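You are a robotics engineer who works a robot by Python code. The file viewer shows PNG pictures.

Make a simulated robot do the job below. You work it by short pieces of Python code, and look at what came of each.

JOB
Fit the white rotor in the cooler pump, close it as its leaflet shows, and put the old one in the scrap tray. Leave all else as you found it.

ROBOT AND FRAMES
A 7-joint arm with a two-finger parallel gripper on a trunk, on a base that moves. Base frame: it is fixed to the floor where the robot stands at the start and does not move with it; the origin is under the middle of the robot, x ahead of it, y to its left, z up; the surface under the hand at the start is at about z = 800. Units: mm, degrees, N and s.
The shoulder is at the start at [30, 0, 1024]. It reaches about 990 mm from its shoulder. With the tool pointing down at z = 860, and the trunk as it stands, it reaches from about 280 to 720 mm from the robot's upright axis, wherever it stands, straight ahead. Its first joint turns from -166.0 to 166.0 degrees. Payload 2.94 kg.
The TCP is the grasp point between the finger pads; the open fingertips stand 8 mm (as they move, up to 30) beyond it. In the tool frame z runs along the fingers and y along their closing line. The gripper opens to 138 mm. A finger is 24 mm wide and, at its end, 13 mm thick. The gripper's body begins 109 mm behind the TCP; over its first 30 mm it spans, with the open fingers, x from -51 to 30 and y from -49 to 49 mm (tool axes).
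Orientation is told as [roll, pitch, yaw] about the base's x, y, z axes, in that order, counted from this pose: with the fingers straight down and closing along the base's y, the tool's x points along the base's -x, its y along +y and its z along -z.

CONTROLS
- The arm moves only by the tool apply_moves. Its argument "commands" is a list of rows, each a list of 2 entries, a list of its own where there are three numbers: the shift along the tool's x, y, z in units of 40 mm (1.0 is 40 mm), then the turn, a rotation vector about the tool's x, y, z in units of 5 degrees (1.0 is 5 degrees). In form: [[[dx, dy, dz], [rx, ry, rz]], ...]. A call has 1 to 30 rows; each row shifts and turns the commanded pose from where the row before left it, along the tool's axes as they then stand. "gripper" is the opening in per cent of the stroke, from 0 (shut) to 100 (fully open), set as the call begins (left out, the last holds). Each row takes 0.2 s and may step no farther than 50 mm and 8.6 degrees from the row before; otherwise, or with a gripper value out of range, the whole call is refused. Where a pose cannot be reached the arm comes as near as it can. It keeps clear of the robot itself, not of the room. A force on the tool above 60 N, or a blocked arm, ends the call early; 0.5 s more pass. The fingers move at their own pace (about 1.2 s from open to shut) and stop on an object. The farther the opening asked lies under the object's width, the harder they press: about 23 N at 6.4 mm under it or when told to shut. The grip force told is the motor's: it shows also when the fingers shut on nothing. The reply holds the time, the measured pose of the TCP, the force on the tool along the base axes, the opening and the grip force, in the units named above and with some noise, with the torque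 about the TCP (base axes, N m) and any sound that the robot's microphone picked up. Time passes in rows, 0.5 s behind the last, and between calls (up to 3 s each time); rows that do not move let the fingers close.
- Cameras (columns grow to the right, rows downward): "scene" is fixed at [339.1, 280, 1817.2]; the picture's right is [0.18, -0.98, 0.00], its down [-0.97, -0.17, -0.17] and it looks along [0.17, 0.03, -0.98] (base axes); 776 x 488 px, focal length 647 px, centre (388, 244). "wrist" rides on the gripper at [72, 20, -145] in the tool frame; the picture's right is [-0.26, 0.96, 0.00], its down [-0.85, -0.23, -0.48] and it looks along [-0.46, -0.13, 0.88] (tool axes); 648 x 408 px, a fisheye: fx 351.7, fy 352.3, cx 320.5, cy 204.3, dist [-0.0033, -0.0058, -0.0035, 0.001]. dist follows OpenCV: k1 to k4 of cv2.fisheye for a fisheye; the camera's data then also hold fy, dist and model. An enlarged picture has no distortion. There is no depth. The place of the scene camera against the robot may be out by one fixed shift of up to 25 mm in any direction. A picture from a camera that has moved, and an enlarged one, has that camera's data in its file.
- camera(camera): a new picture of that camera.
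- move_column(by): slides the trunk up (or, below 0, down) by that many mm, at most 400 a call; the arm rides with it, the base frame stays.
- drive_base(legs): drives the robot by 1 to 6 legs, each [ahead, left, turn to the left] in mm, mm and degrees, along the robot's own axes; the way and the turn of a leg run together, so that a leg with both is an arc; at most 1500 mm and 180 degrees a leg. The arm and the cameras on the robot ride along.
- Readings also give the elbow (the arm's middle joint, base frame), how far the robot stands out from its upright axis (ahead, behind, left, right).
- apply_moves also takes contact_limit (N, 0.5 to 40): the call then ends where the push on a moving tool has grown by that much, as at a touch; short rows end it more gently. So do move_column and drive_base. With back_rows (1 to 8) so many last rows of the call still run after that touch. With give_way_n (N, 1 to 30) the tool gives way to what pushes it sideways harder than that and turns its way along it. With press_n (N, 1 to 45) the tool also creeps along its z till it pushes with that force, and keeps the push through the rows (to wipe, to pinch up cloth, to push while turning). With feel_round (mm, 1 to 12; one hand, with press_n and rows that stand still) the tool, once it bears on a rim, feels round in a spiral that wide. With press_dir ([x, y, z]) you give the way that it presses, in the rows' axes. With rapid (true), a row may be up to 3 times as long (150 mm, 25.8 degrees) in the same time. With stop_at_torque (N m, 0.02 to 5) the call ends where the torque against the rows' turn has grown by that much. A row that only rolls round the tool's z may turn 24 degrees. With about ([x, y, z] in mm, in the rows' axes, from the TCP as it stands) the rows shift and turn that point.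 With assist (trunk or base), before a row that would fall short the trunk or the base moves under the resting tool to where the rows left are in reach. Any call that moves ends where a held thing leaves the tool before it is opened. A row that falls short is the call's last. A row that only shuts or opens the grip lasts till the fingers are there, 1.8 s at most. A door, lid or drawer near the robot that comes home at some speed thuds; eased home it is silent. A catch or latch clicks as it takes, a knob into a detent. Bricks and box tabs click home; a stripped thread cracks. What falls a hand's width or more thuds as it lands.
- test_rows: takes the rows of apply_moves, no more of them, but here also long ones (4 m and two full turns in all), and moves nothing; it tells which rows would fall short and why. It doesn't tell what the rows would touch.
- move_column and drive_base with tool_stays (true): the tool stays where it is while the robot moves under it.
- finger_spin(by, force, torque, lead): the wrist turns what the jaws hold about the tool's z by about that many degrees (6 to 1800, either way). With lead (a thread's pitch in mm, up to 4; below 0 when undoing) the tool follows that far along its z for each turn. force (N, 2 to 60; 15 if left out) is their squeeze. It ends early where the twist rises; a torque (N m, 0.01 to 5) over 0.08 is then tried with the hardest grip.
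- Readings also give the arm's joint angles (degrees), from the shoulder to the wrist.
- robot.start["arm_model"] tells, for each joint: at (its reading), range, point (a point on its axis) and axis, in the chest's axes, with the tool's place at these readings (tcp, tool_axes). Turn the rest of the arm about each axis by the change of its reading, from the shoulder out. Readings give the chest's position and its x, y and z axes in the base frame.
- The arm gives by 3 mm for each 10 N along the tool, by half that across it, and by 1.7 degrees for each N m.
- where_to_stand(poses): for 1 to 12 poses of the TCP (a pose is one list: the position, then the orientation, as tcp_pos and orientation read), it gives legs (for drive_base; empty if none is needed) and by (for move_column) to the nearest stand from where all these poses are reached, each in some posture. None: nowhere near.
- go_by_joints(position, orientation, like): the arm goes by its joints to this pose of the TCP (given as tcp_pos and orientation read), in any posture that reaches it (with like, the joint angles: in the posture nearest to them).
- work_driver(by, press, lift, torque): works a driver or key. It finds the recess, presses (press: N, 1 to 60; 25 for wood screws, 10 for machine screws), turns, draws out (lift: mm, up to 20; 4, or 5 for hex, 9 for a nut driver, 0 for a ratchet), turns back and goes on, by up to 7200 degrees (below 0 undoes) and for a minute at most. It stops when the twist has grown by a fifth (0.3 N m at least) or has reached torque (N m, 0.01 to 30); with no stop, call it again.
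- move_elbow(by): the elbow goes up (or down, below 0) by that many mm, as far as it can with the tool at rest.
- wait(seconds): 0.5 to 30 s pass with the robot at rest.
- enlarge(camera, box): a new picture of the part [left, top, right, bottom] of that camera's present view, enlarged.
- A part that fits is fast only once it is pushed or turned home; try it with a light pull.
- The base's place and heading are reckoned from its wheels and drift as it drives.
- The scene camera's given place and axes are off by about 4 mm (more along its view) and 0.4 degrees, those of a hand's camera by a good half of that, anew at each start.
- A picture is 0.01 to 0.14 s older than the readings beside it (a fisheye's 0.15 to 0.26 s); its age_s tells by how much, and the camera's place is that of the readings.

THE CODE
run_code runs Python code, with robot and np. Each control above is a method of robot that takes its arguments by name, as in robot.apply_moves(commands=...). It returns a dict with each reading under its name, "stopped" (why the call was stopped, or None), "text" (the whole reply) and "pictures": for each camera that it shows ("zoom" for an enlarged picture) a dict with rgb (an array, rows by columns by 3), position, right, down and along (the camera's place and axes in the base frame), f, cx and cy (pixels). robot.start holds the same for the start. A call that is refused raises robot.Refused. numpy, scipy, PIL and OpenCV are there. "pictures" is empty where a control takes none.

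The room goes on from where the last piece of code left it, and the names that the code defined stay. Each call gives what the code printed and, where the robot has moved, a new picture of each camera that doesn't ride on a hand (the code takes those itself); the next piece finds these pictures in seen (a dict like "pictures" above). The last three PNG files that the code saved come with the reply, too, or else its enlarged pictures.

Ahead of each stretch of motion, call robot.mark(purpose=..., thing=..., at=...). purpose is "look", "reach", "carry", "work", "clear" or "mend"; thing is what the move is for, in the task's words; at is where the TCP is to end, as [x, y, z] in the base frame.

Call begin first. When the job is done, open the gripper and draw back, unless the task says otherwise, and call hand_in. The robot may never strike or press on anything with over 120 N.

Request:
begin()

```text
The code runs in /workdir/runs/start0.
time_s: 0.0
tcp_pos: [408.0, -142.2, 1001.1]
orientation: [0.0, -0.1, 0.0]
ft_force: [0.3, -0.1, -0.7]
ft_torque: [-0.01, 0.0, 0.01]
grip_width: 138.0
gripper_force: 0.1
joint angles: [16.0, 5.4, -4.7, 107.8, 0.5, 66.8, -20.9]
elbow: [95.5, -22.3, 1379.1]
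trunk travel left (down, up): [-244.0, 209.0]
robot x, y, heading: [2.0, -0.7, 0.1]
stands out: [459.0, 283.0, 283.0, 283.0]
chest position: [0.3, -0.9, 1023.7]
chest axes: [[1.0, 0.0, 0.0], [0.0, 1.0, 0.0], [0.0, 0.0, 1.0]]
at 0 s; pictures: scene
```

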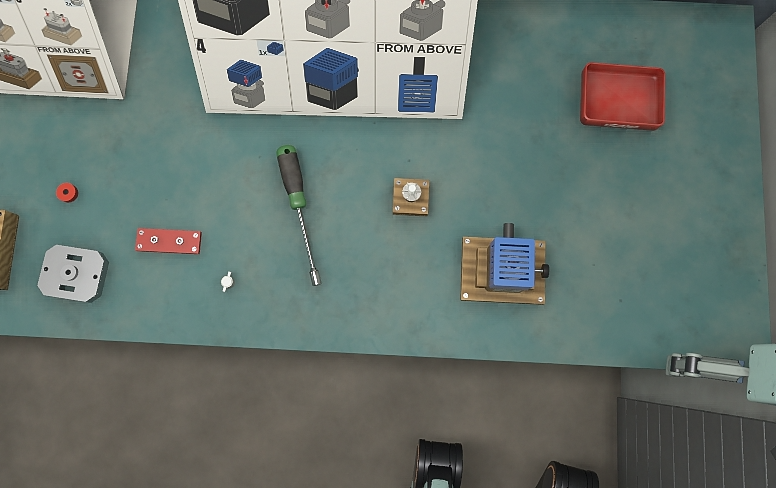

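```python
print(robot.start.keys())
print(robot.start['text'])
print(robot.start['arm_model'])
for k,v in robot.start['pictures'].items():
    print(k,{a:b for a,b in v.items() if a!='rgb'})
r1=robot.enlarge(camera='scene',box=[170,0,490,130])
r2=robot.enlarge(camera='scene',box=[445,210,575,315])
r3=robot.enlarge(camera='scene',box=[370,165,450,225])
```

```text
dict_keys(['stopped', 'text', 'time_s', 'tcp_pos', 'orientation', 'ft_force', 'ft_torque', 'grip_width', 'gripper_force', 'joint angles', 'elbow', 'trunk travel left (down, up)', 'robot x, y, heading', 'stands out', 'chest position', 'chest axes', 'pictures', 'arm_model'])
time_s: 0.0
tcp_pos: [408.0, -142.2, 1001.1]
orientation: [0.0, -0.1, 0.0]
ft_force: [0.3, -0.1, -0.7]
ft_torque: [-0.01, 0.0, 0.01]
grip_width: 138.0
gripper_force: 0.1
joint angles: [16.0, 5.4, -4.7, 107.8, 0.5, 66.8, -20.9]
elbow: [95.5, -22.3, 1379.1]
trunk travel left (down, up): [-244.0, 209.0]
robot x, y, heading: [2.0, -0.7, 0.1]
stands out: [459.0, 283.0, 283.0, 283.0]
chest position: [0.3, -0.9, 1023.7]
chest axes: [[1.0, 0.0, 0.0], [0.0, 1.0, 0.0], [0.0, 0.0, 1.0]]
{'at': [16.03, 5.44, -4.72, 107.76, 0.45, 66.8, -20.9], 'range': [[-164.0, 164.0], [-84.0, 118.0], [-147.0, 147.0], [2.0, 147.0], [-164.0, 164.0], [-115.0, 115.0], [-172.0, 172.0]], 'point': [[30.0, 0.0, -140.0], [30.0, 0.0, 0.0], [39.9, -2.8, 107.5], [94.7, -21.5, 355.1], [203.5, -62.8, 342.5], [407.9, -140.9, 248.8], [407.9, -141.0, 178.8]], 'axis': [[0.0, 0.0, -1.0], [0.2761, 0.9611, 0.0], [0.0912, -0.0262, 0.9955], [0.3539, 0.9353, -0.0078], [0.8587, -0.3282, -0.3937], [0.3568, 0.9342, -0.0005], [0.0001, -0.0006, -1.0]], 'slides': [False, False, False, False, False, False, False], 'tcp': [407.9, -141.1, -23.2], 'tool_axes': [[-1.0, 0.0001, -0.0001], [0.0001, 1.0, -0.0006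], [0.0001, -0.0006, -1.0]]}
scene {'position': array([ 339.1,  280. , 1817.2]), 'right': array([ 0.1761, -0.9844,  0.    ]), 'down': array([-0.9695, -0.1734, -0.1732]), 'along': array([ 0.1705,  0.0305, -0.9849]), 'f': 647.3, 'cx': 388.0, 'cy': 244.0, 'age_s': 0.058}
wrist {'position': array([ 337.1, -121.7, 1145.4]), 'right': array([ 0.2618,  0.9651, -0.001 ]), 'down': array([ 0.8485, -0.2296,  0.4769]), 'along': array([ 0.46  , -0.1257, -0.879 ]), 'f': 351.7, 'cx': 320.5, 'cy': 204.3, 'fy': 352.3, 'dist': array([-0.0033, -0.0058, -0.0035,  0.001 ]), 'model': 'fisheye', 'age_s': 0.185}
at 0 s; pictures: 002_zoom.png, 003_zoom.png, 004_zoom.png
```

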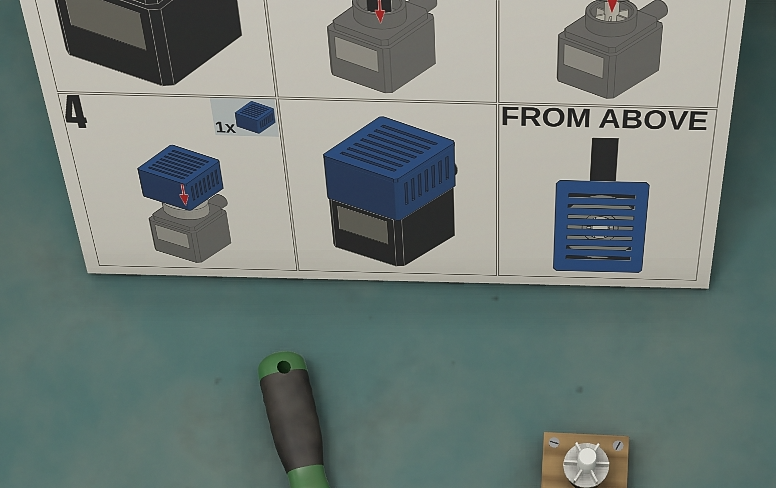

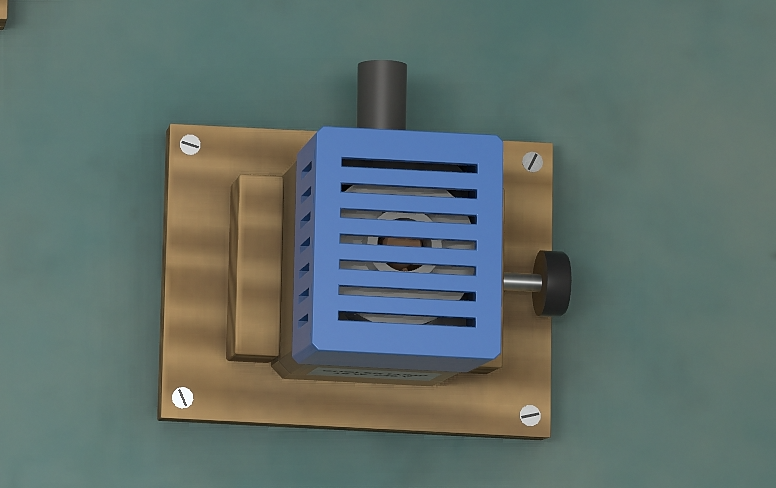

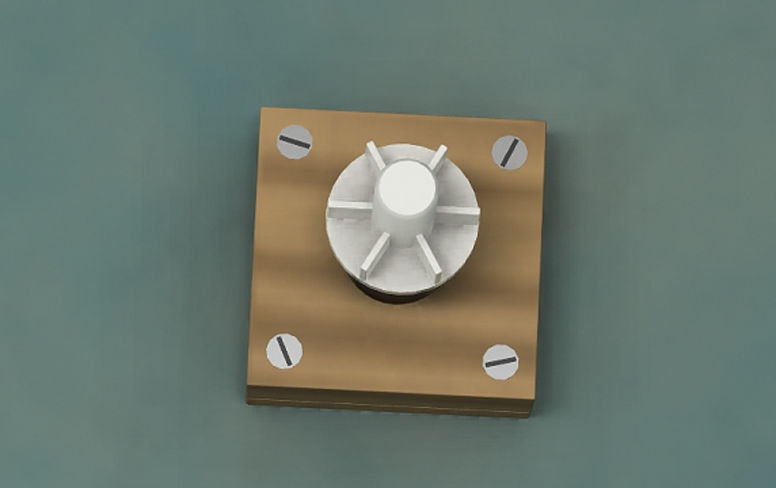

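```python
from PIL import Image
import cv2
def save(p,name,scale=1):
    im=Image.fromarray(np.asarray(p['rgb']).astype(np.uint8))
    if scale!=1: im=im.resize((int(im.width*scale),int(im.height*scale)),Image.LANCZOS)
    im.save(name)
r=robot.camera(camera='wrist')
w0=r['pictures']['wrist']
save(w0,'w0.png',2)
print(r['text'])
print({a:b for a,b in r2['pictures']['zoom'].items() if a!='rgb'})
```

```text
taken
{'position': array([ 339.1,  280. , 1817.2]), 'right': array([ 0.1761, -0.9844,  0.    ]), 'down': array([-0.9695, -0.1734, -0.1732]), 'along': array([ 0.1705,  0.0305, -0.9849]), 'f': 3008.4, 'cx': -179.0, 'cy': 158.0, 'age_s': 0.058}
at 0 s; pictures: w0.png
```

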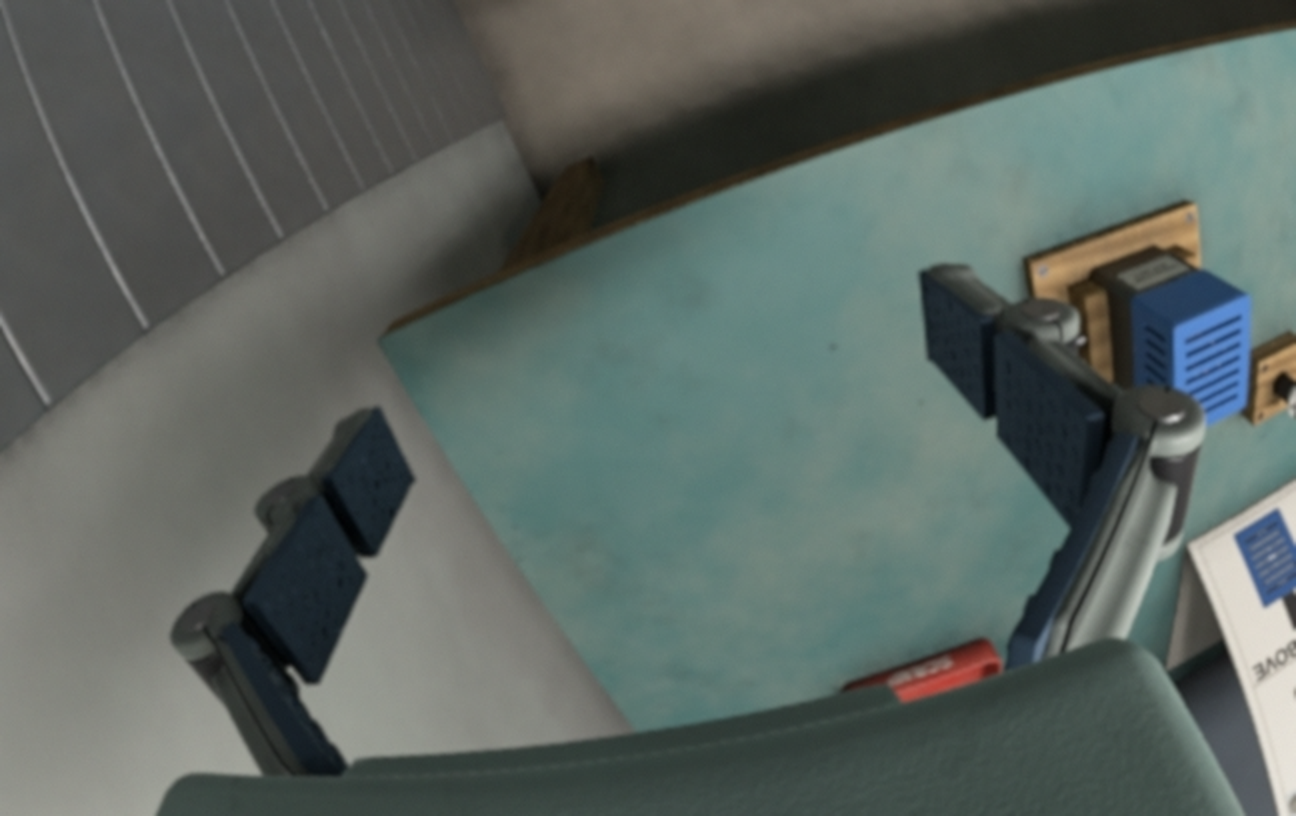

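```python
from scipy.spatial.transform import Rotation as Rot
np.set_printoptions(precision=2,suppress=True,linewidth=150)
def ray(p,u,v):
    if p.get('model')=='fisheye':
        K=np.array([[p['f'],0,p['cx']],[0,p['fy'],p['cy']],[0,0,1.]])
        x,y=cv2.fisheye.undistortPoints(np.array([[[u,v]]],float),K,np.array(p['dist'],float))[0,0]
    else:
        x=(u-p['cx'])/p['f']; y=(v-p['cy'])/p.get('fy',p['f'])
    d=np.array(p['along'])+x*np.array(p['right'])+y*np.array(p['down'])
    return np.array(p['position'],float),d/np.linalg.norm(d)
def atz(p,u,v,z):
    o,d=ray(p,u,v); return o+d*(z-o[2])/d[2]
def proj(p,P):
    P=np.array(P,float)-np.array(p['position'])
    M=np.array([p['right'],p['down'],p['along']]).T
    c=np.linalg.solve(M,P)
    if p.get('model')=='fisheye':
        K=np.array([[p['f'],0,p['cx']],[0,p['fy'],p['cy']],[0,0,1.]])
        return cv2.fisheye.distortPoints(np.array([[[c[0]/c[2],c[1]/c[2]]]]),K,np.array(p['dist'],float))[0,0]
    return np.array([p['cx']+p['f']*c[0]/c[2],p['cy']+p.get('fy',p['f'])*c[1]/c[2]])
def tri(*obs):
    A=np.zeros((3,3));b=np.zeros(3);rs=[]
    for p,u,v in obs:
        o,d=ray(p,u,v);M=np.eye(3)-np.outer(d,d);A+=M;b+=M@o;rs.append((o,M))
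    X=np.linalg.solve(A,b)
    return X,[round(float(np.linalg.norm(M@(X-o))),2) for o,M in rs]
s0=robot.start['pictures']['scene']
zl=r1['pictures']['zoom'];zp=r2['pictures']['zoom'];zr=r3['pictures']['zoom']
for n,(u,v) in dict(leafL=(207,113),leafR=(463,119),tray=(623,97),edge1=(0,335),edge2=(660,367),rotor=(411,196),driver1=(286,147),driver2=(316,285)).items():
    print(n,atz(s0,u,v,800))
for uv in [(170,124),(553,143),(550,437),(158,419)]: print('plate',atz(zp,*uv,808))
for uv in [(318,127),(503,135),(502,360),(311,350)]: print('blue',atz(zp,*uv,890))
r=robot.enlarge(camera='wrist',box=[490,80,648,240]); wz0=r['pictures']['zoom']
r=robot.enlarge(camera='scene',box=[560,45,690,145]); zt=r['pictures']['zoom']
r=robot.enlarge(camera='scene',box=[0,0,330,320])
```

```text
leafL [679.08 645.02 800.  ]
leafR [743.35 226.47 800.  ]
tray [828.14 -29.28 800.  ]
edge1 [267.19 880.88 800.  ]
edge2 [ 399.34 -135.85  800.  ]
rotor [599.3  288.77 800.  ]
driver1 [644.63 504.46 800.  ]
driver2 [430.52 411.78 800.  ]
plate [546.38 196.08 808.  ]
plate [562.86  66.52 808.  ]
plate [463.38  54.03 808.  ]
plate [446.2 184.3 808. ]
blue [536.76 157.07 890.  ]
blue [544.45  99.63 890.  ]
blue [474.26  90.21 890.  ]
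blue [466.93 148.82 890.  ]
at 0 s; pictures: 006_zoom.png, 007_zoom.png, 008_zoom.png
```

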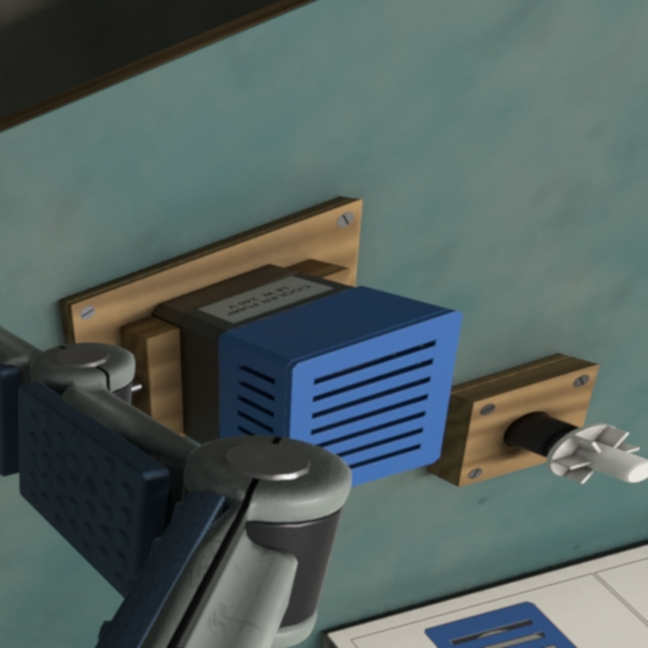

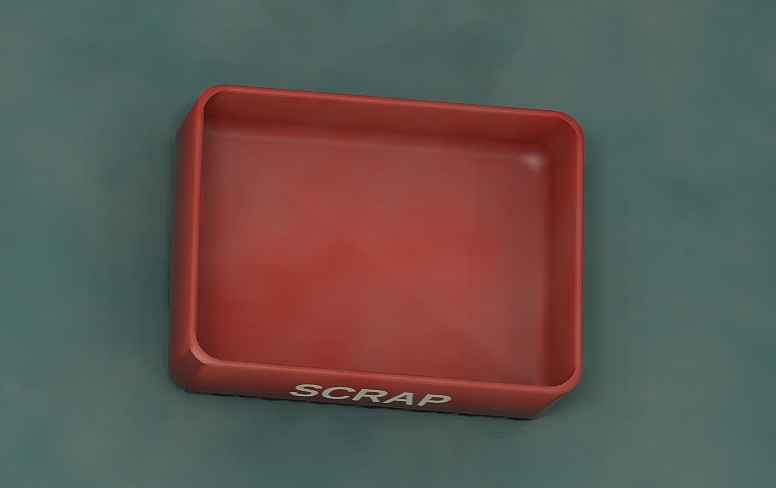

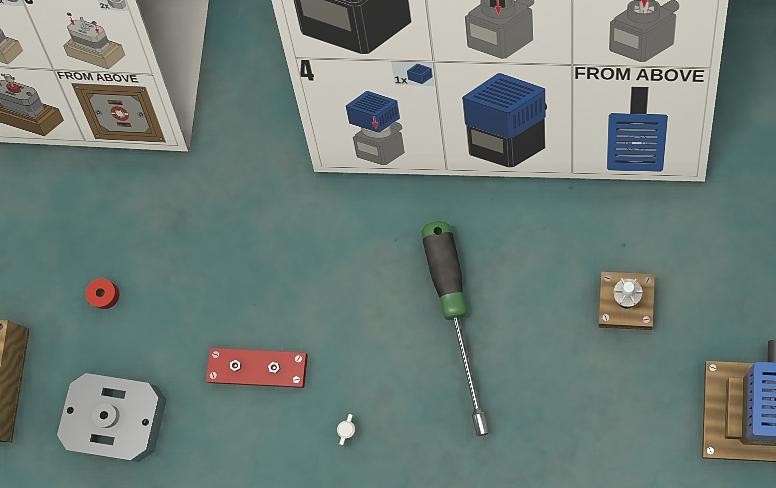

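```python
print('blue NL',tri((zp,311,350),(wz0,461,311)))
print('blue NR',tri((zp,502,360),(wz0,292,364)))
print('blue FL',tri((zp,318,127),(wz0,441,460)))
print('screw NL',tri((zp,182.5,397.5),(wz0,346,219)))
print('screw NR',tri((zp,530,415),(wz0,87,313)))
print('stand screw NL',tri((zr,284,351),(wz0,582,381)))
print('stand screw NR',tri((zr,500,362),(wz0,488,410)))
print('stand screw FR',tri((zr,510,152),(wz0,475,473)))
print('rotor top',tri((zr,407,187),(wz0,638,471)))
print('plate bottom NL',tri((zp,158,422),(wz0,345,197)))
```

```text
blue NL (array([472.84, 147.67, 902.37]), [8.02, 8.02])
blue NR (array([478.48,  90.26, 904.81]), [6.88, 6.88])
blue FL (array([539.49, 155.97, 903.83]), [6.2, 6.2])
screw NL (array([461.1 , 176.23, 819.26]), [7.86, 7.86])
screw NR (array([474.38,  61.96, 823.71]), [7.4, 7.4])
stand screw NL (array([576.67, 304.05, 823.33]), [6.91, 6.91])
stand screw NR (array([581.54, 262.31, 824.24]), [6.85, 6.85])
stand screw FR (array([622.48, 267.45, 823.88]), [6.05, 6.05])
rotor top (array([600.09, 285.72, 868.8 ]), [6.16, 6.16])
plate bottom NL (array([453.33, 182.04, 810.17]), [8.59, 8.59])
at 0 s; pictures: none, as the robot has not moved
```

```python
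R0=np.diag([-1.,1,-1])
def Rof(o): return Rot.from_euler('xyz',o,degrees=True).as_matrix()@R0
def oof(R): return Rot.from_matrix(R@R0).as_euler('xyz',degrees=True)
st=robot.start
Rs=Rof(st['orientation']);ps=np.array(st['tcp_pos'])
camT={k:Rs.T@np.array(w0[k]) for k in('right','down','along')};camT['position']=Rs.T@(np.array(w0['position'])-ps)
print(camT)
def wcam(p,o):
    R=Rof(o);c={k:v for k,v in w0.items() if k!='rgb'}
    for k in('right','down','along'):c[k]=R@camT[k]
    c['position']=np.array(p)+R@camT['position'];return c
L=[(679,645,800),(743,226,800),(904,250,1050),(840,670,1050),(505,124,895),(598,287,860)]
for p,o in [((500,125,1000),(0,-30,40)),((500,125,1000),(0,-40,50)),((500,125,1000),(25,-35,7.5)),((490,110,1000),(20,-35,30)),((490,110,1000),(10,-40,40))]:
    c=wcam(p,o);print(p,o,c['position'],[tuple(proj(c,x).round()) for x in L])
```

```text
{'right': array([-0.26,  0.97,  0.  ]), 'down': array([-0.85, -0.23, -0.48]), 'along': array([-0.46, -0.13,  0.88]), 'position': array([  70.65,   20.5 , -144.42])}
(500, 125, 1000) (0, -30, 40) [ 384.64   54.96 1089.75] [(np.float64(501.0), np.float64(203.0)), (np.float64(288.0), np.float64(184.0)), (np.float64(278.0), np.float64(383.0)), (np.float64(485.0), np.float64(349.0)), (np.float64(294.0), np.float64(69.0)), (np.float64(394.0), np.float64(162.0))]
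(500, 125, 1000) (0, -40, 50) [ 389.84   25.6  1065.22] [(np.float64(448.0), np.float64(178.0)), (np.float64(244.0), np.float64(147.0)), (np.float64(228.0), np.float64(346.0)), (np.float64(423.0), np.float64(315.0)), (np.float64(285.0), np.float64(48.0)), (np.float64(358.0), np.float64(138.0))]
(500, 125, 1000) (25, -35, 7.5) [ 368.8   64.9 1073.8] [(np.float64(493.0), np.float64(82.0)), (np.float64(290.0), np.float64(164.0)), (np.float64(370.0), np.float64(342.0)), (np.float64(540.0), np.float64(222.0)), (np.float64(237.0), np.float64(78.0)), (np.float64(375.0), np.float64(100.0))]
(490, 110, 1000) (20, -35, 30) [ 384.05   14.04 1076.39] [(np.float64(446.0), np.float64(160.0)), (np.float64(249.0), np.float64(192.0)), (np.float64(290.0), np.float64(382.0)), (np.float64(465.0), np.float64(296.0)), (np.float64(261.0), np.float64(88.0)), (np.float64(351.0), np.float64(149.0))]
(490, 110, 1000) (10, -40, 40) [ 379.9    11.23 1066.27] [(np.float64(445.0), np.float64(164.0)), (np.float64(246.0), np.float64(165.0)), (np.float64(258.0), np.float64(357.0)), (np.float64(441.0), np.float64(300.0)), (np.float64(277.0), np.float64(71.0)), (np.float64(354.0), np.float64(141.0))]
at 0 s; pictures: none, as the robot has not moved
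```

```python
cur={'p':ps.copy(),'R':Rs.copy()}
last=st
def rows_between(p0,Ra,p1,Rb,step=35.,ang=7.,ease=True,nmin=1):
    p0=np.array(p0,float);p1=np.array(p1,float)
    rv=Rot.from_matrix(Ra.T@Rb).as_rotvec()
    n=max(nmin,int(np.ceil(max(np.linalg.norm(p1-p0)/step,np.degrees(np.linalg.norm(rv))/ang))))
    if ease and n>=3:
        w=np.array([0.35,0.75]+[1.]*(n-2)+[0.75,0.35])
    else: w=np.ones(n)
    s=np.cumsum(w)/w.sum()
    return [(p0+(p1-p0)*t,Ra@Rot.from_rotvec(rv*t).as_matrix()) for t in s]
def to_rows(p,R,poses):
    rows=[]
    for q,Q in poses:
        d=R.T@(q-p)/40.;r=np.degrees(Rot.from_matrix(R.T@Q).as_rotvec())/5.
        rows.append([[float(x) for x in d],[float(x) for x in r]]);p,R=q,Q
    return rows
def path(wps,step=35.,ang=7.,blend=25.,p=None,R=None):
    """smooth path through waypoints [(pos,ori)], corners rounded"""
    p=cur['p'] if p is None else np.array(p,float);R=cur['R'] if R is None else R
    P=[np.array(p,float)]+[np.array(w[0],float) for w in wps]
    Q=[R]
    for w in wps: Q.append(Q[-1] if w[1] is None else (w[1] if np.ndim(w[1])==2 else Rof(w[1])))
    c=[max(np.linalg.norm(P[i+1]-P[i])/step,np.degrees(Rot.from_matrix(Q[i].T@Q[i+1]).magnitude())/ang,1e-4) for i in range(len(wps))]
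    T=np.r_[0,np.cumsum(c)]
    from scipy.spatial.transform import Slerp
    sl=Slerp(T,Rot.from_matrix(np.array(Q)))
    Pa=np.array(P)
    lin=lambda t:np.array([np.interp(t,T,Pa[:,k]) for k in range(3)])
    def pos(t):
        for i in range(1,len(P)-1):
            b=min(blend/step,c[i-1]/2,c[i]/2)
            if b>0 and abs(t-T[i])<b:
                u=(t-T[i]+b)/(2*b);return (1-u)**2*lin(T[i]-b)+2*u*(1-u)*P[i]+u*u*lin(T[i]+b)
        return lin(t)
    n=max(1,int(np.ceil(T[-1])))
    w=np.array([0.35,0.75]+[1.]*(n-2)+[0.75,0.35]) if n>=3 else np.ones(n)
    ts=np.minimum(np.cumsum(w)/w.sum()*T[-1],T[-1])
    return to_rows(p,R,[(pos(t),sl(t).as_matrix()) for t in ts])
def upd(r,show=True):
    global last
    last=r;cur['p']=np.array(r['tcp_pos'],float);cur['R']=Rof(r['orientation'])
    if show:
        skip=('stands out','chest axes','elbow','trunk travel')
        print(' | '.join(l for l in r['text'].split('\n') if not l.startswith(skip)))
    return r
def go(wps,step=35.,ang=7.,blend=25.,still=0,**kw):
    rows=path(wps,step,ang,blend)+[[[0,0,0],[0,0,0]]]*still
    return upd(robot.apply_moves(commands=rows,**kw))
def test(wps,**k):
    print(robot.test_rows(commands=path(wps,**k))['text'])
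for p,o in [((485,95,1000),(28,-37,25)),((485,95,1000),(20,-42,35)),((485,95,1000),(10,-45,42))]:
    c=wcam(p,o);print(p,o,c['position'],np.array([proj(c,x).round() for x in L]).tolist())
    test([(p,o)])
print(robot.where_to_stand(poses=[[505,124,860,0,0,7.5],[598,287,860,0,0,7.5],[815,-29,850,0,0,0]])['text'])
print(robot.where_to_stand(poses=[[815,-29,850,0,-20,0]])['text'])
```

```text
(485, 95, 1000) (28, -37, 25) [ 380.07   -8.77 1067.01] [[426.0, 142.0], [240.0, 192.0], [299.0, 372.0], [456.0, 272.0], [260.0, 95.0], [339.0, 142.0]]
every row is in reach
(485, 95, 1000) (20, -42, 35) [ 381.05  -14.57 1058.79] [[419.0, 149.0], [230.0, 171.0], [262.0, 358.0], [428.0, 281.0], [270.0, 82.0], [336.0, 138.0]]
every row is in reach
(485, 95, 1000) (10, -45, 42) [ 374.54  -11.04 1053.13] [[432.0, 149.0], [240.0, 149.0], [250.0, 337.0], [424.0, 281.0], [287.0, 70.0], [350.0, 130.0]]
every row is in reach
legs: [[225.0, 0.0, 0.0]]
by: 0.0
legs: [[150.0, 0.0, 0.0]]
by: 0.0
at 0 s; pictures: scene
```

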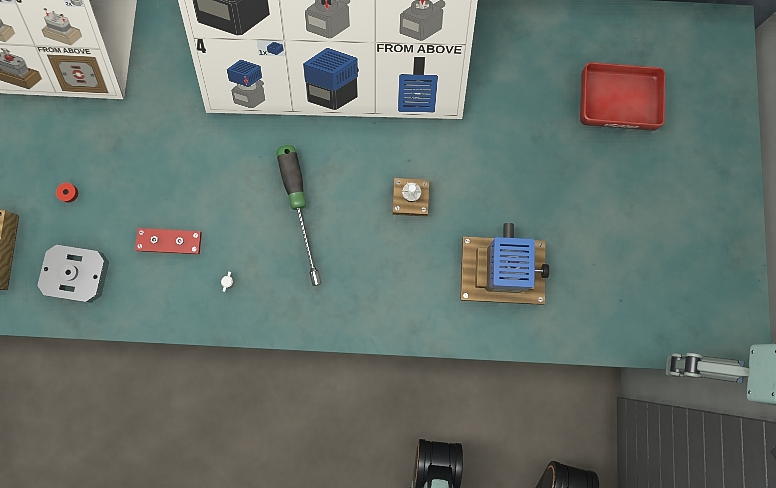

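```python
robot.mark(purpose='look',thing='leaflet of the cooler pump',at=[485,95,1000])
r=go([((485,95,1000),(14,-44,39))])
print(r['pictures'].keys())
w1=robot.camera(camera='wrist')['pictures']['wrist']
save(w1,'w1.png',2)
```

```text
time_s: 2.9 | tcp_pos: [484.6, 94.1, 999.6] | orientation: [14.0, -44.0, 38.8] | ft_force: [-0.1, 0.7, -0.3] | ft_torque: [0.01, -0.03, 0.0] | grip_width: 138.0 | gripper_force: 0.0 | joint angles: [12.6, 4.8, 1.3, 123.4, 59.4, 51.1, -94.9] | joints allow a turn about the tool's z of: [260.0, -70.0] | robot x, y, heading: [2.0, -0.7, 0.1] | chest position: [0.2, -0.9, 1023.7]
dict_keys([])
at 3 s; pictures: scene, w1.png
```

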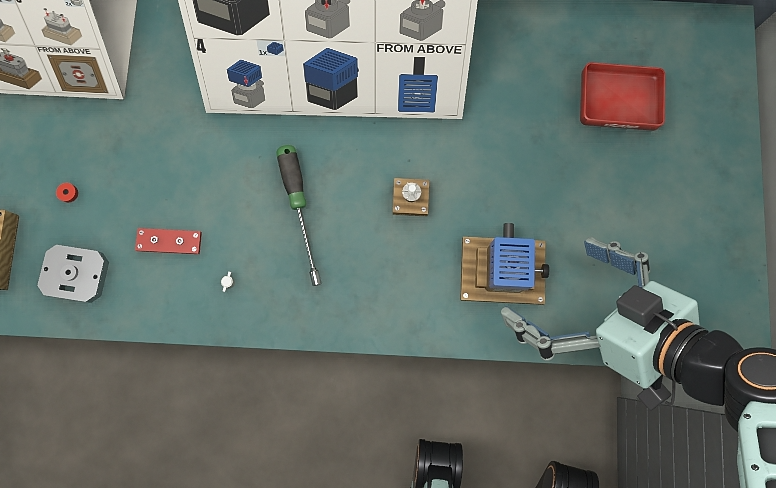

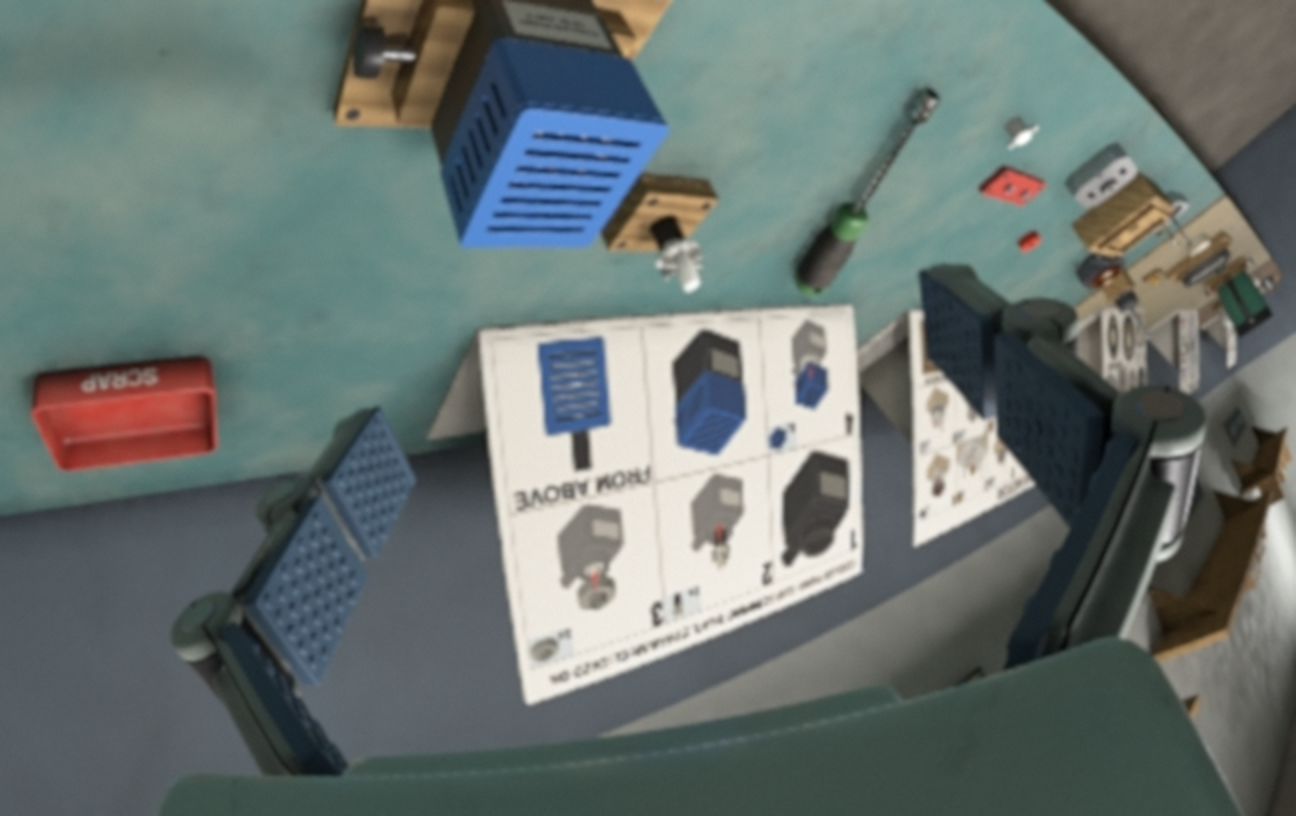

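```python
def zoom(box,cam='wrist'):
    return robot.enlarge(camera=cam,box=[int(round(b)) for b in box])['pictures']['zoom']
def saverot(p,name,scale=1.6):
    im=Image.fromarray(np.asarray(p['rgb']).astype(np.uint8)).rotate(180)
    im.resize((int(im.width*scale),int(im.height*scale)),Image.LANCZOS).save(name)
a=zoom([230,145,440,355]);saverot(a,'a.png');zleaf=a
b=zoom([250,240,360,355]);saverot(b,'b.png')
c=zoom([330,215,440,325]);saverot(c,'c.png')
```

```text
at 3 s; pictures: a.png, b.png, c.png
```

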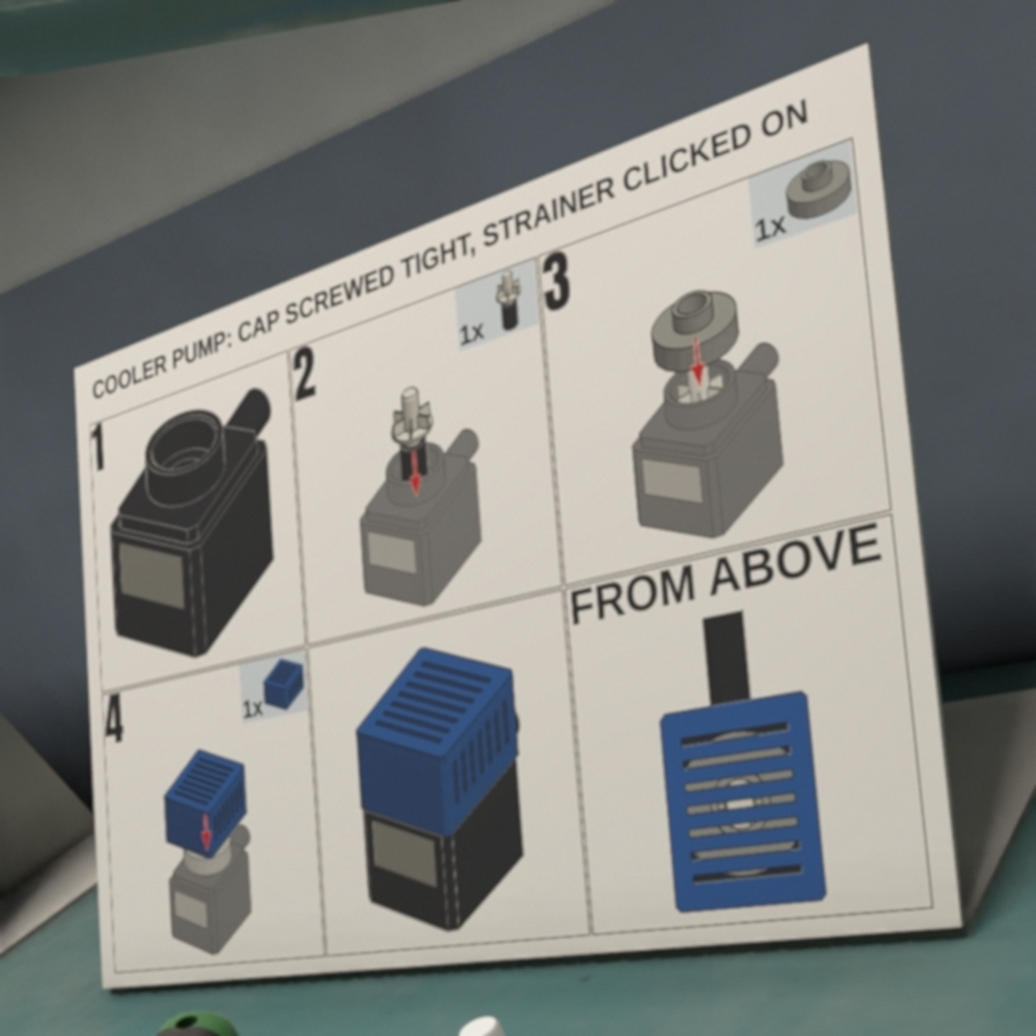

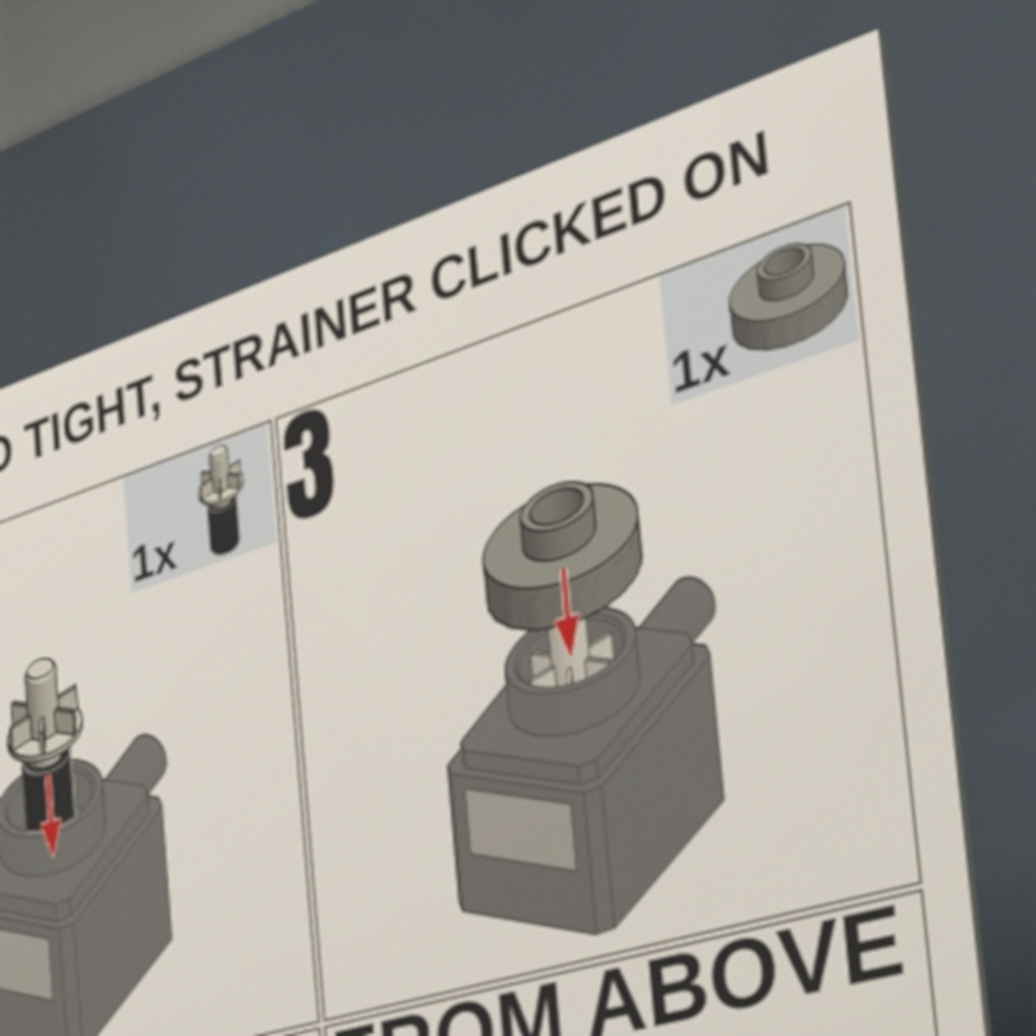

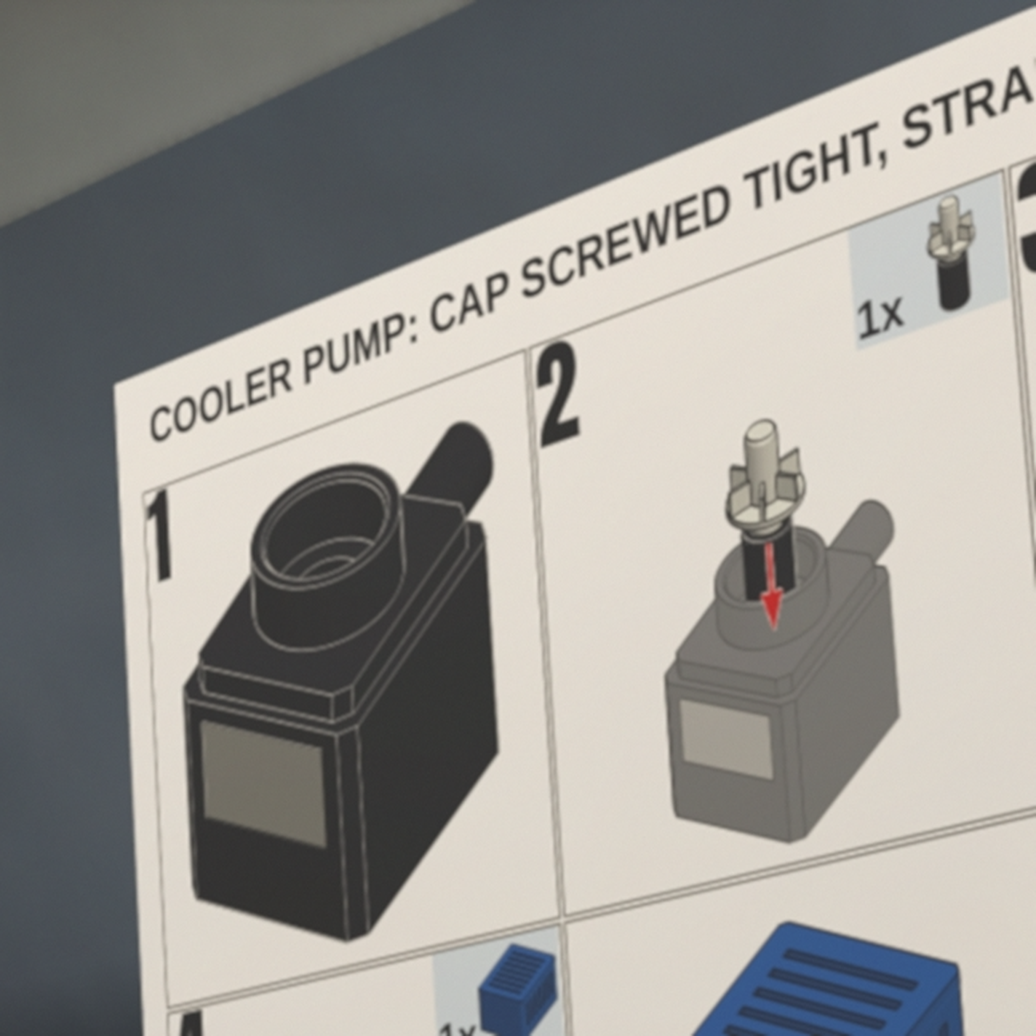

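```python
w1p=zoom([160,0,345,135]);save(w1p,'a.png',1.5)
w1r=zoom([295,80,370,155]);save(w1r,'b.png',1.5)
w1t=zoom([8,160,120,250]);save(w1t,'c.png',1.5)
for z in (w1p,w1r,w1t): print(z['rgb'].shape,{a:b for a,b in z.items() if a!='rgb'})
```

```text
(648, 648, 3) {'position': array([ 376.3,  -13.4, 1056.1]), 'right': array([-0.57,  0.75,  0.35]), 'down': array([ 0.47, -0.06,  0.88]), 'along': array([ 0.68,  0.66, -0.32]), 'f': 1005.1, 'cx': 568.3, 'cy': 785.5, 'age_s': 0.162}
(648, 648, 3) {'position': array([ 376.3,  -13.4, 1056.1]), 'right': array([-0.57,  0.75,  0.35]), 'down': array([ 0.47, -0.06,  0.88]), 'along': array([ 0.68,  0.66, -0.32]), 'f': 2417.3, 'cx': 236.9, 'cy': 942.1, 'age_s': 0.162}
(648, 648, 3) {'position': array([ 376.3,  -13.4, 1056.1]), 'right': array([-0.57,  0.75,  0.35]), 'down': array([ 0.47, -0.06,  0.88]), 'along': array([ 0.68,  0.66, -0.32]), 'f': 1048.7, 'cx': 1321.6, 'cy': 320.8, 'age_s': 0.162}
at 3 s; pictures: a.png, b.png, c.png
```

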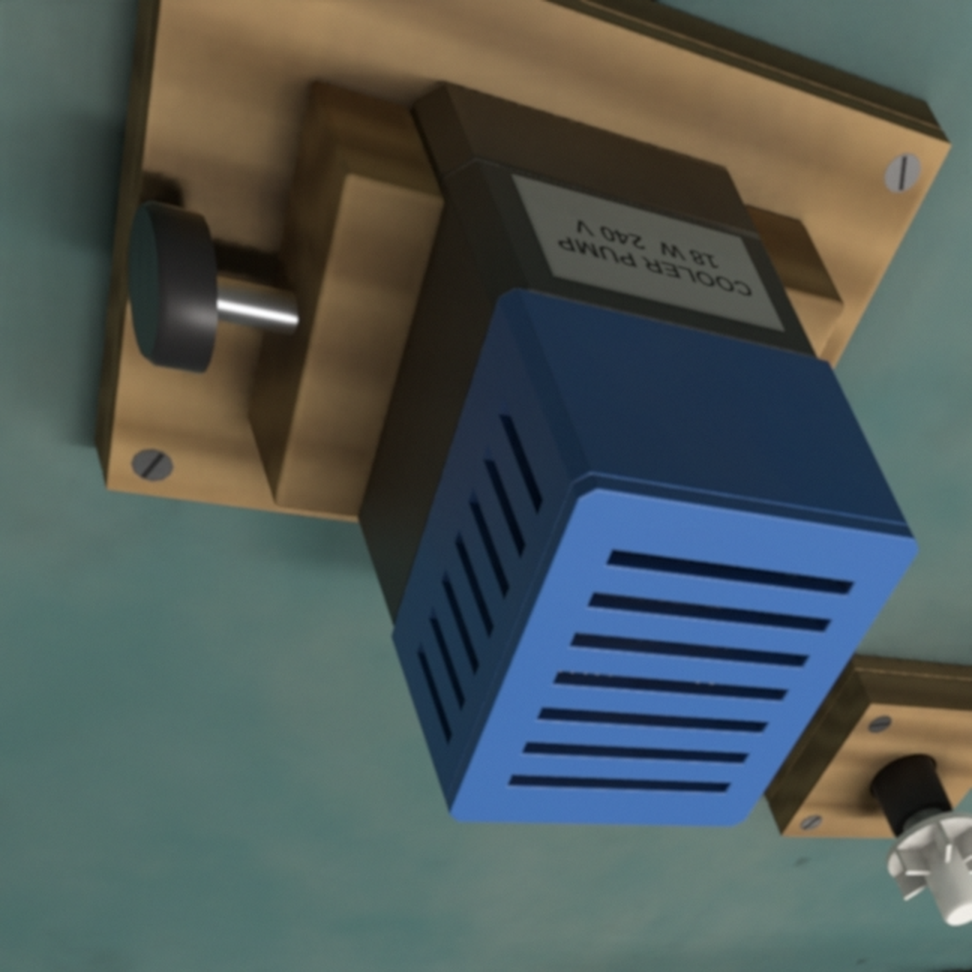

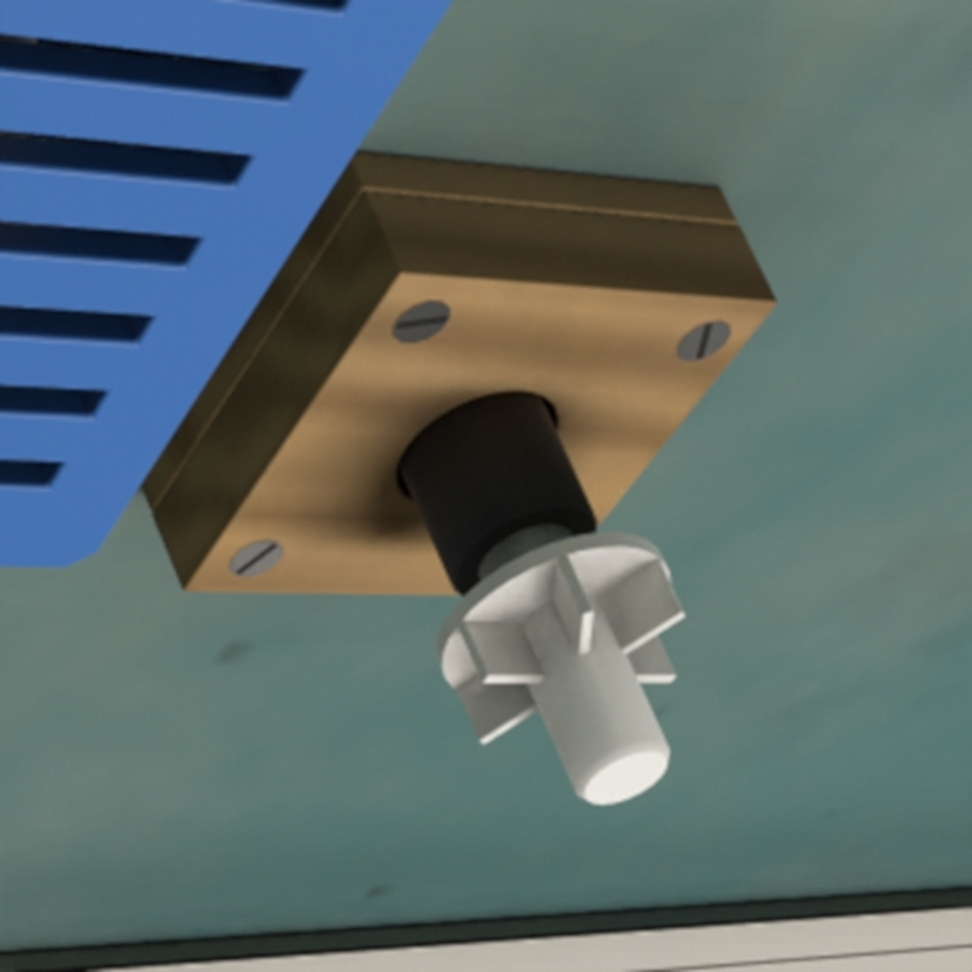

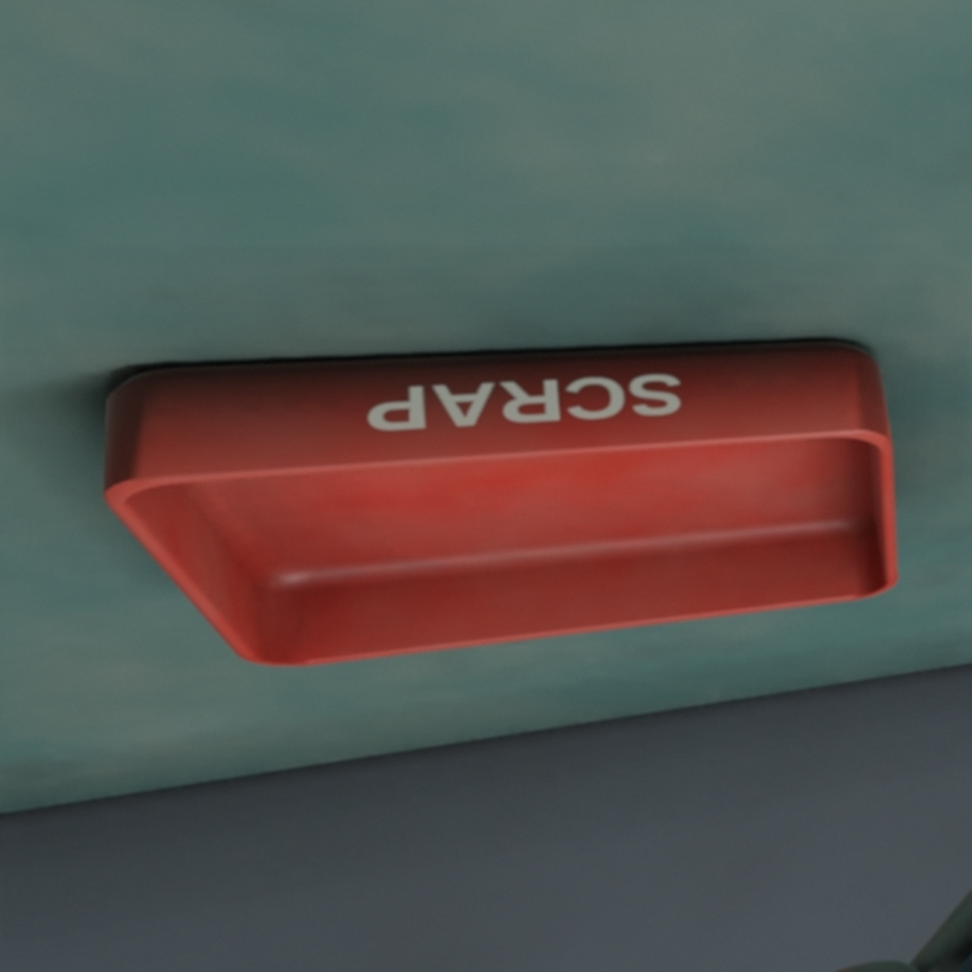

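```python
from scipy.optimize import least_squares
OBS=[] # (name, pic, u, v, viewid)
def add(pic,vid,scale=1.,**pts):
    for n,(u,v) in pts.items(): OBS.append((n,pic,u/scale,v/scale,vid))
add(zp,'S',pNL=(182.5,397.5),pNR=(530,415),pFR=(532.5,162),pFL=(190,144.5),bNL=(338,320),bNR=(475,327),bFL=(342,157),bFR=(477,164))
add(zr,'S',sNL=(284,351),sNR=(500,362),sFR=(510,152),sFL=(294.5,142),rot=(407,187))
add(wz0,0,pNL=(346,219),pNR=(87,313),sNL=(582,381),sNR=(488,410),sFR=(475,473),rot=(638,471),bNL=(437,340),bNR=(315,379))
add(w1p,1,1.5,pNL=(903,172),pFR=(152,465),bNL=(854,581),bNR=(612,549),bFL=(726,793),bFR=(508,786))
add(w1r,1,1.5,sNL=(704,341),sNR=(421,321),sFR=(256,558),rot=(626,777))
add(zl,'S',lL=(87,273),lR=(709,289))
add(zleaf,1,1.6,lL=(1036-104,1036-989),lR=(1036-962,1036-926))
CAL={'S':np.zeros(6),'W':np.zeros(6)}
def corr(pic,vid=None,cal=None):
    cal=CAL if cal is None else cal
    M=np.array([pic['right'],pic['down'],pic['along']]).T
    U,_,Vt=np.linalg.svd(M);M=U@Vt
    isS=pic['position'][2]>1700
    x=cal['S'] if isS else cal['W']+cal.get(vid,0)
    c={k:v for k,v in pic.items()}
    c['position']=np.array(pic['position'])+M@x[:3]
    M=M@Rot.from_rotvec(np.radians(x[3:])).as_matrix()
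    c['right'],c['down'],c['along']=M.T
    return c
PTS={}
def ba(verbose=True,extra=None):
    names=sorted({o[0] for o in OBS if len({q[4] for q in OBS if q[0]==o[0]})>=2})
    vids=sorted({o[4] for o in OBS if o[4]!='S'})
    obs=[o for o in OBS if o[0] in names]
    P0=[tri(*[(corr(o[1]),o[2],o[3]) for o in obs if o[0]==n])[0] for n in names]
    x0=np.r_[CAL['S'],CAL['W'],np.zeros(6*len(vids)),np.ravel(P0)]
    def un(x):
        cal={'S':x[:6],'W':x[6:12]}
        for i,v in enumerate(vids): cal[v]=x[12+6*i:18+6*i]
        return cal,dict(zip(names,x[12+6*len(vids):].reshape(-1,3)))
    def f(x):
        cal,P=un(x);res=[];cache={}
        for n,pic,u,v,vid in obs:
            if id(pic) not in cache: cache[id(pic)]=corr(pic,vid,cal)
            res+=list((proj(cache[id(pic)],P[n])-[u,v])/1.0)
        res+=list(cal['S']/[14,14,14,.4,.4,.4])+list(cal['W']/[2,2,2.5,.25,.25,.25])
        for v in vids: res+=list(cal[v]/[.3,.3,.3,.05,.05,.05])
        for grp in (['pNL','pNR','pFR','pFL'],['bNL','bNR','bFL','bFR'],['sNL','sNR','sFR','sFL'],['lL','lR']):
            z=[P[n][2] for n in grp if n in P]
            res+=list((np.array(z)-np.mean(z))/0.1)
        if extra: res+=list(extra(cal,P))
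        return np.array(res)
    s=least_squares(f,x0,loss='soft_l1',f_scale=2)
    cal,P=un(s.x);CAL.clear();CAL.update(cal);PTS.update(P)
    if verbose:
        sd=np.sqrt(np.diag(np.linalg.inv(s.jac.T@s.jac)));cs,Ps=un(sd)
        print('rms px',np.sqrt(np.mean(s.fun[:2*len(obs)]**2)),'max',np.abs(s.fun[:2*len(obs)]).max(),obs[np.abs(s.fun[:2*len(obs)]).argmax()//2][0::4])
        for k in cal: print(k,cal[k],cs[k] if k in('S','W') else '')
        for n in P: print(n,P[n],Ps[n])
ba()
```

```text
rms px 0.47695317083821126 max 2.4154618382499393 ('rot', 0)
S [ -0.18 -13.05  10.59   0.02   0.13  -0.23] [5.35 4.92 7.65 0.26 0.27 0.17]
W [-2.65 -1.64 -1.32  0.01  0.09  0.05] [1.49 1.98 1.08 0.13 0.17 0.12]
0 [ 0.   -0.05 -0.05 -0.    0.02 -0.01] 
1 [-0.05  0.01  0.03  0.   -0.02  0.01] 
bFL [540.99 151.51 898.39] [2.3  2.67 2.62]
bFR [546.38 110.22 898.38] [2.33 2.4  2.62]
bNL [491.08 144.9  898.37] [1.89 2.55 2.62]
bNR [496.4  103.55 898.37] [1.91 2.29 2.62]
lL [688.27 641.85 807.75] [4.12 7.6  3.7 ]
lR [752.41 229.66 807.76] [4.3 3.6 3.7]
pFR [568.26  76.02 814.28] [2.5  2.26 3.31]
pNL [468.82 179.18 814.28] [1.76 2.84 3.3 ]
pNR [483.82  64.86 814.27] [1.85 2.18 3.3 ]
rot [607.73 289.26 867.41] [2.91 3.84 2.96]
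sFR [630.87 271.16 820.4 ] [3.11 3.76 3.34]
sNL [584.18 307.26 820.42] [2.73 4.02 3.34]
sNR [589.54 265.87 820.39] [2.74 3.66 3.34]
at 3 s; pictures: none, as the robot has not moved
```

```python
robot.mark(purpose='reach',thing='strainer of the cooler pump',at=[518.5,127.5,901])
r=go([((518.5,127.5,955),(0,0,7.4))],gripper=60)
w2=robot.camera(camera='wrist')['pictures']['wrist']
save(w2,'w.png',2)
```

```text
time_s: 5.6 | tcp_pos: [518.8, 129.6, 955.0] | orientation: [-0.3, 0.3, 7.7] | ft_force: [-0.5, -0.8, -0.6] | ft_torque: [-0.02, 0.02, 0.0] | grip_width: 82.4 | gripper_force: 0.0 | joint angles: [-15.1, 23.5, -0.2, 91.0, -0.2, 65.9, 7.4] | joints allow a turn about the tool's z of: [210.0, -220.0] | robot x, y, heading: [2.0, -0.7, 0.1] | chest position: [0.3, -0.9, 1023.7]
at 6 s; pictures: scene, w.png
```

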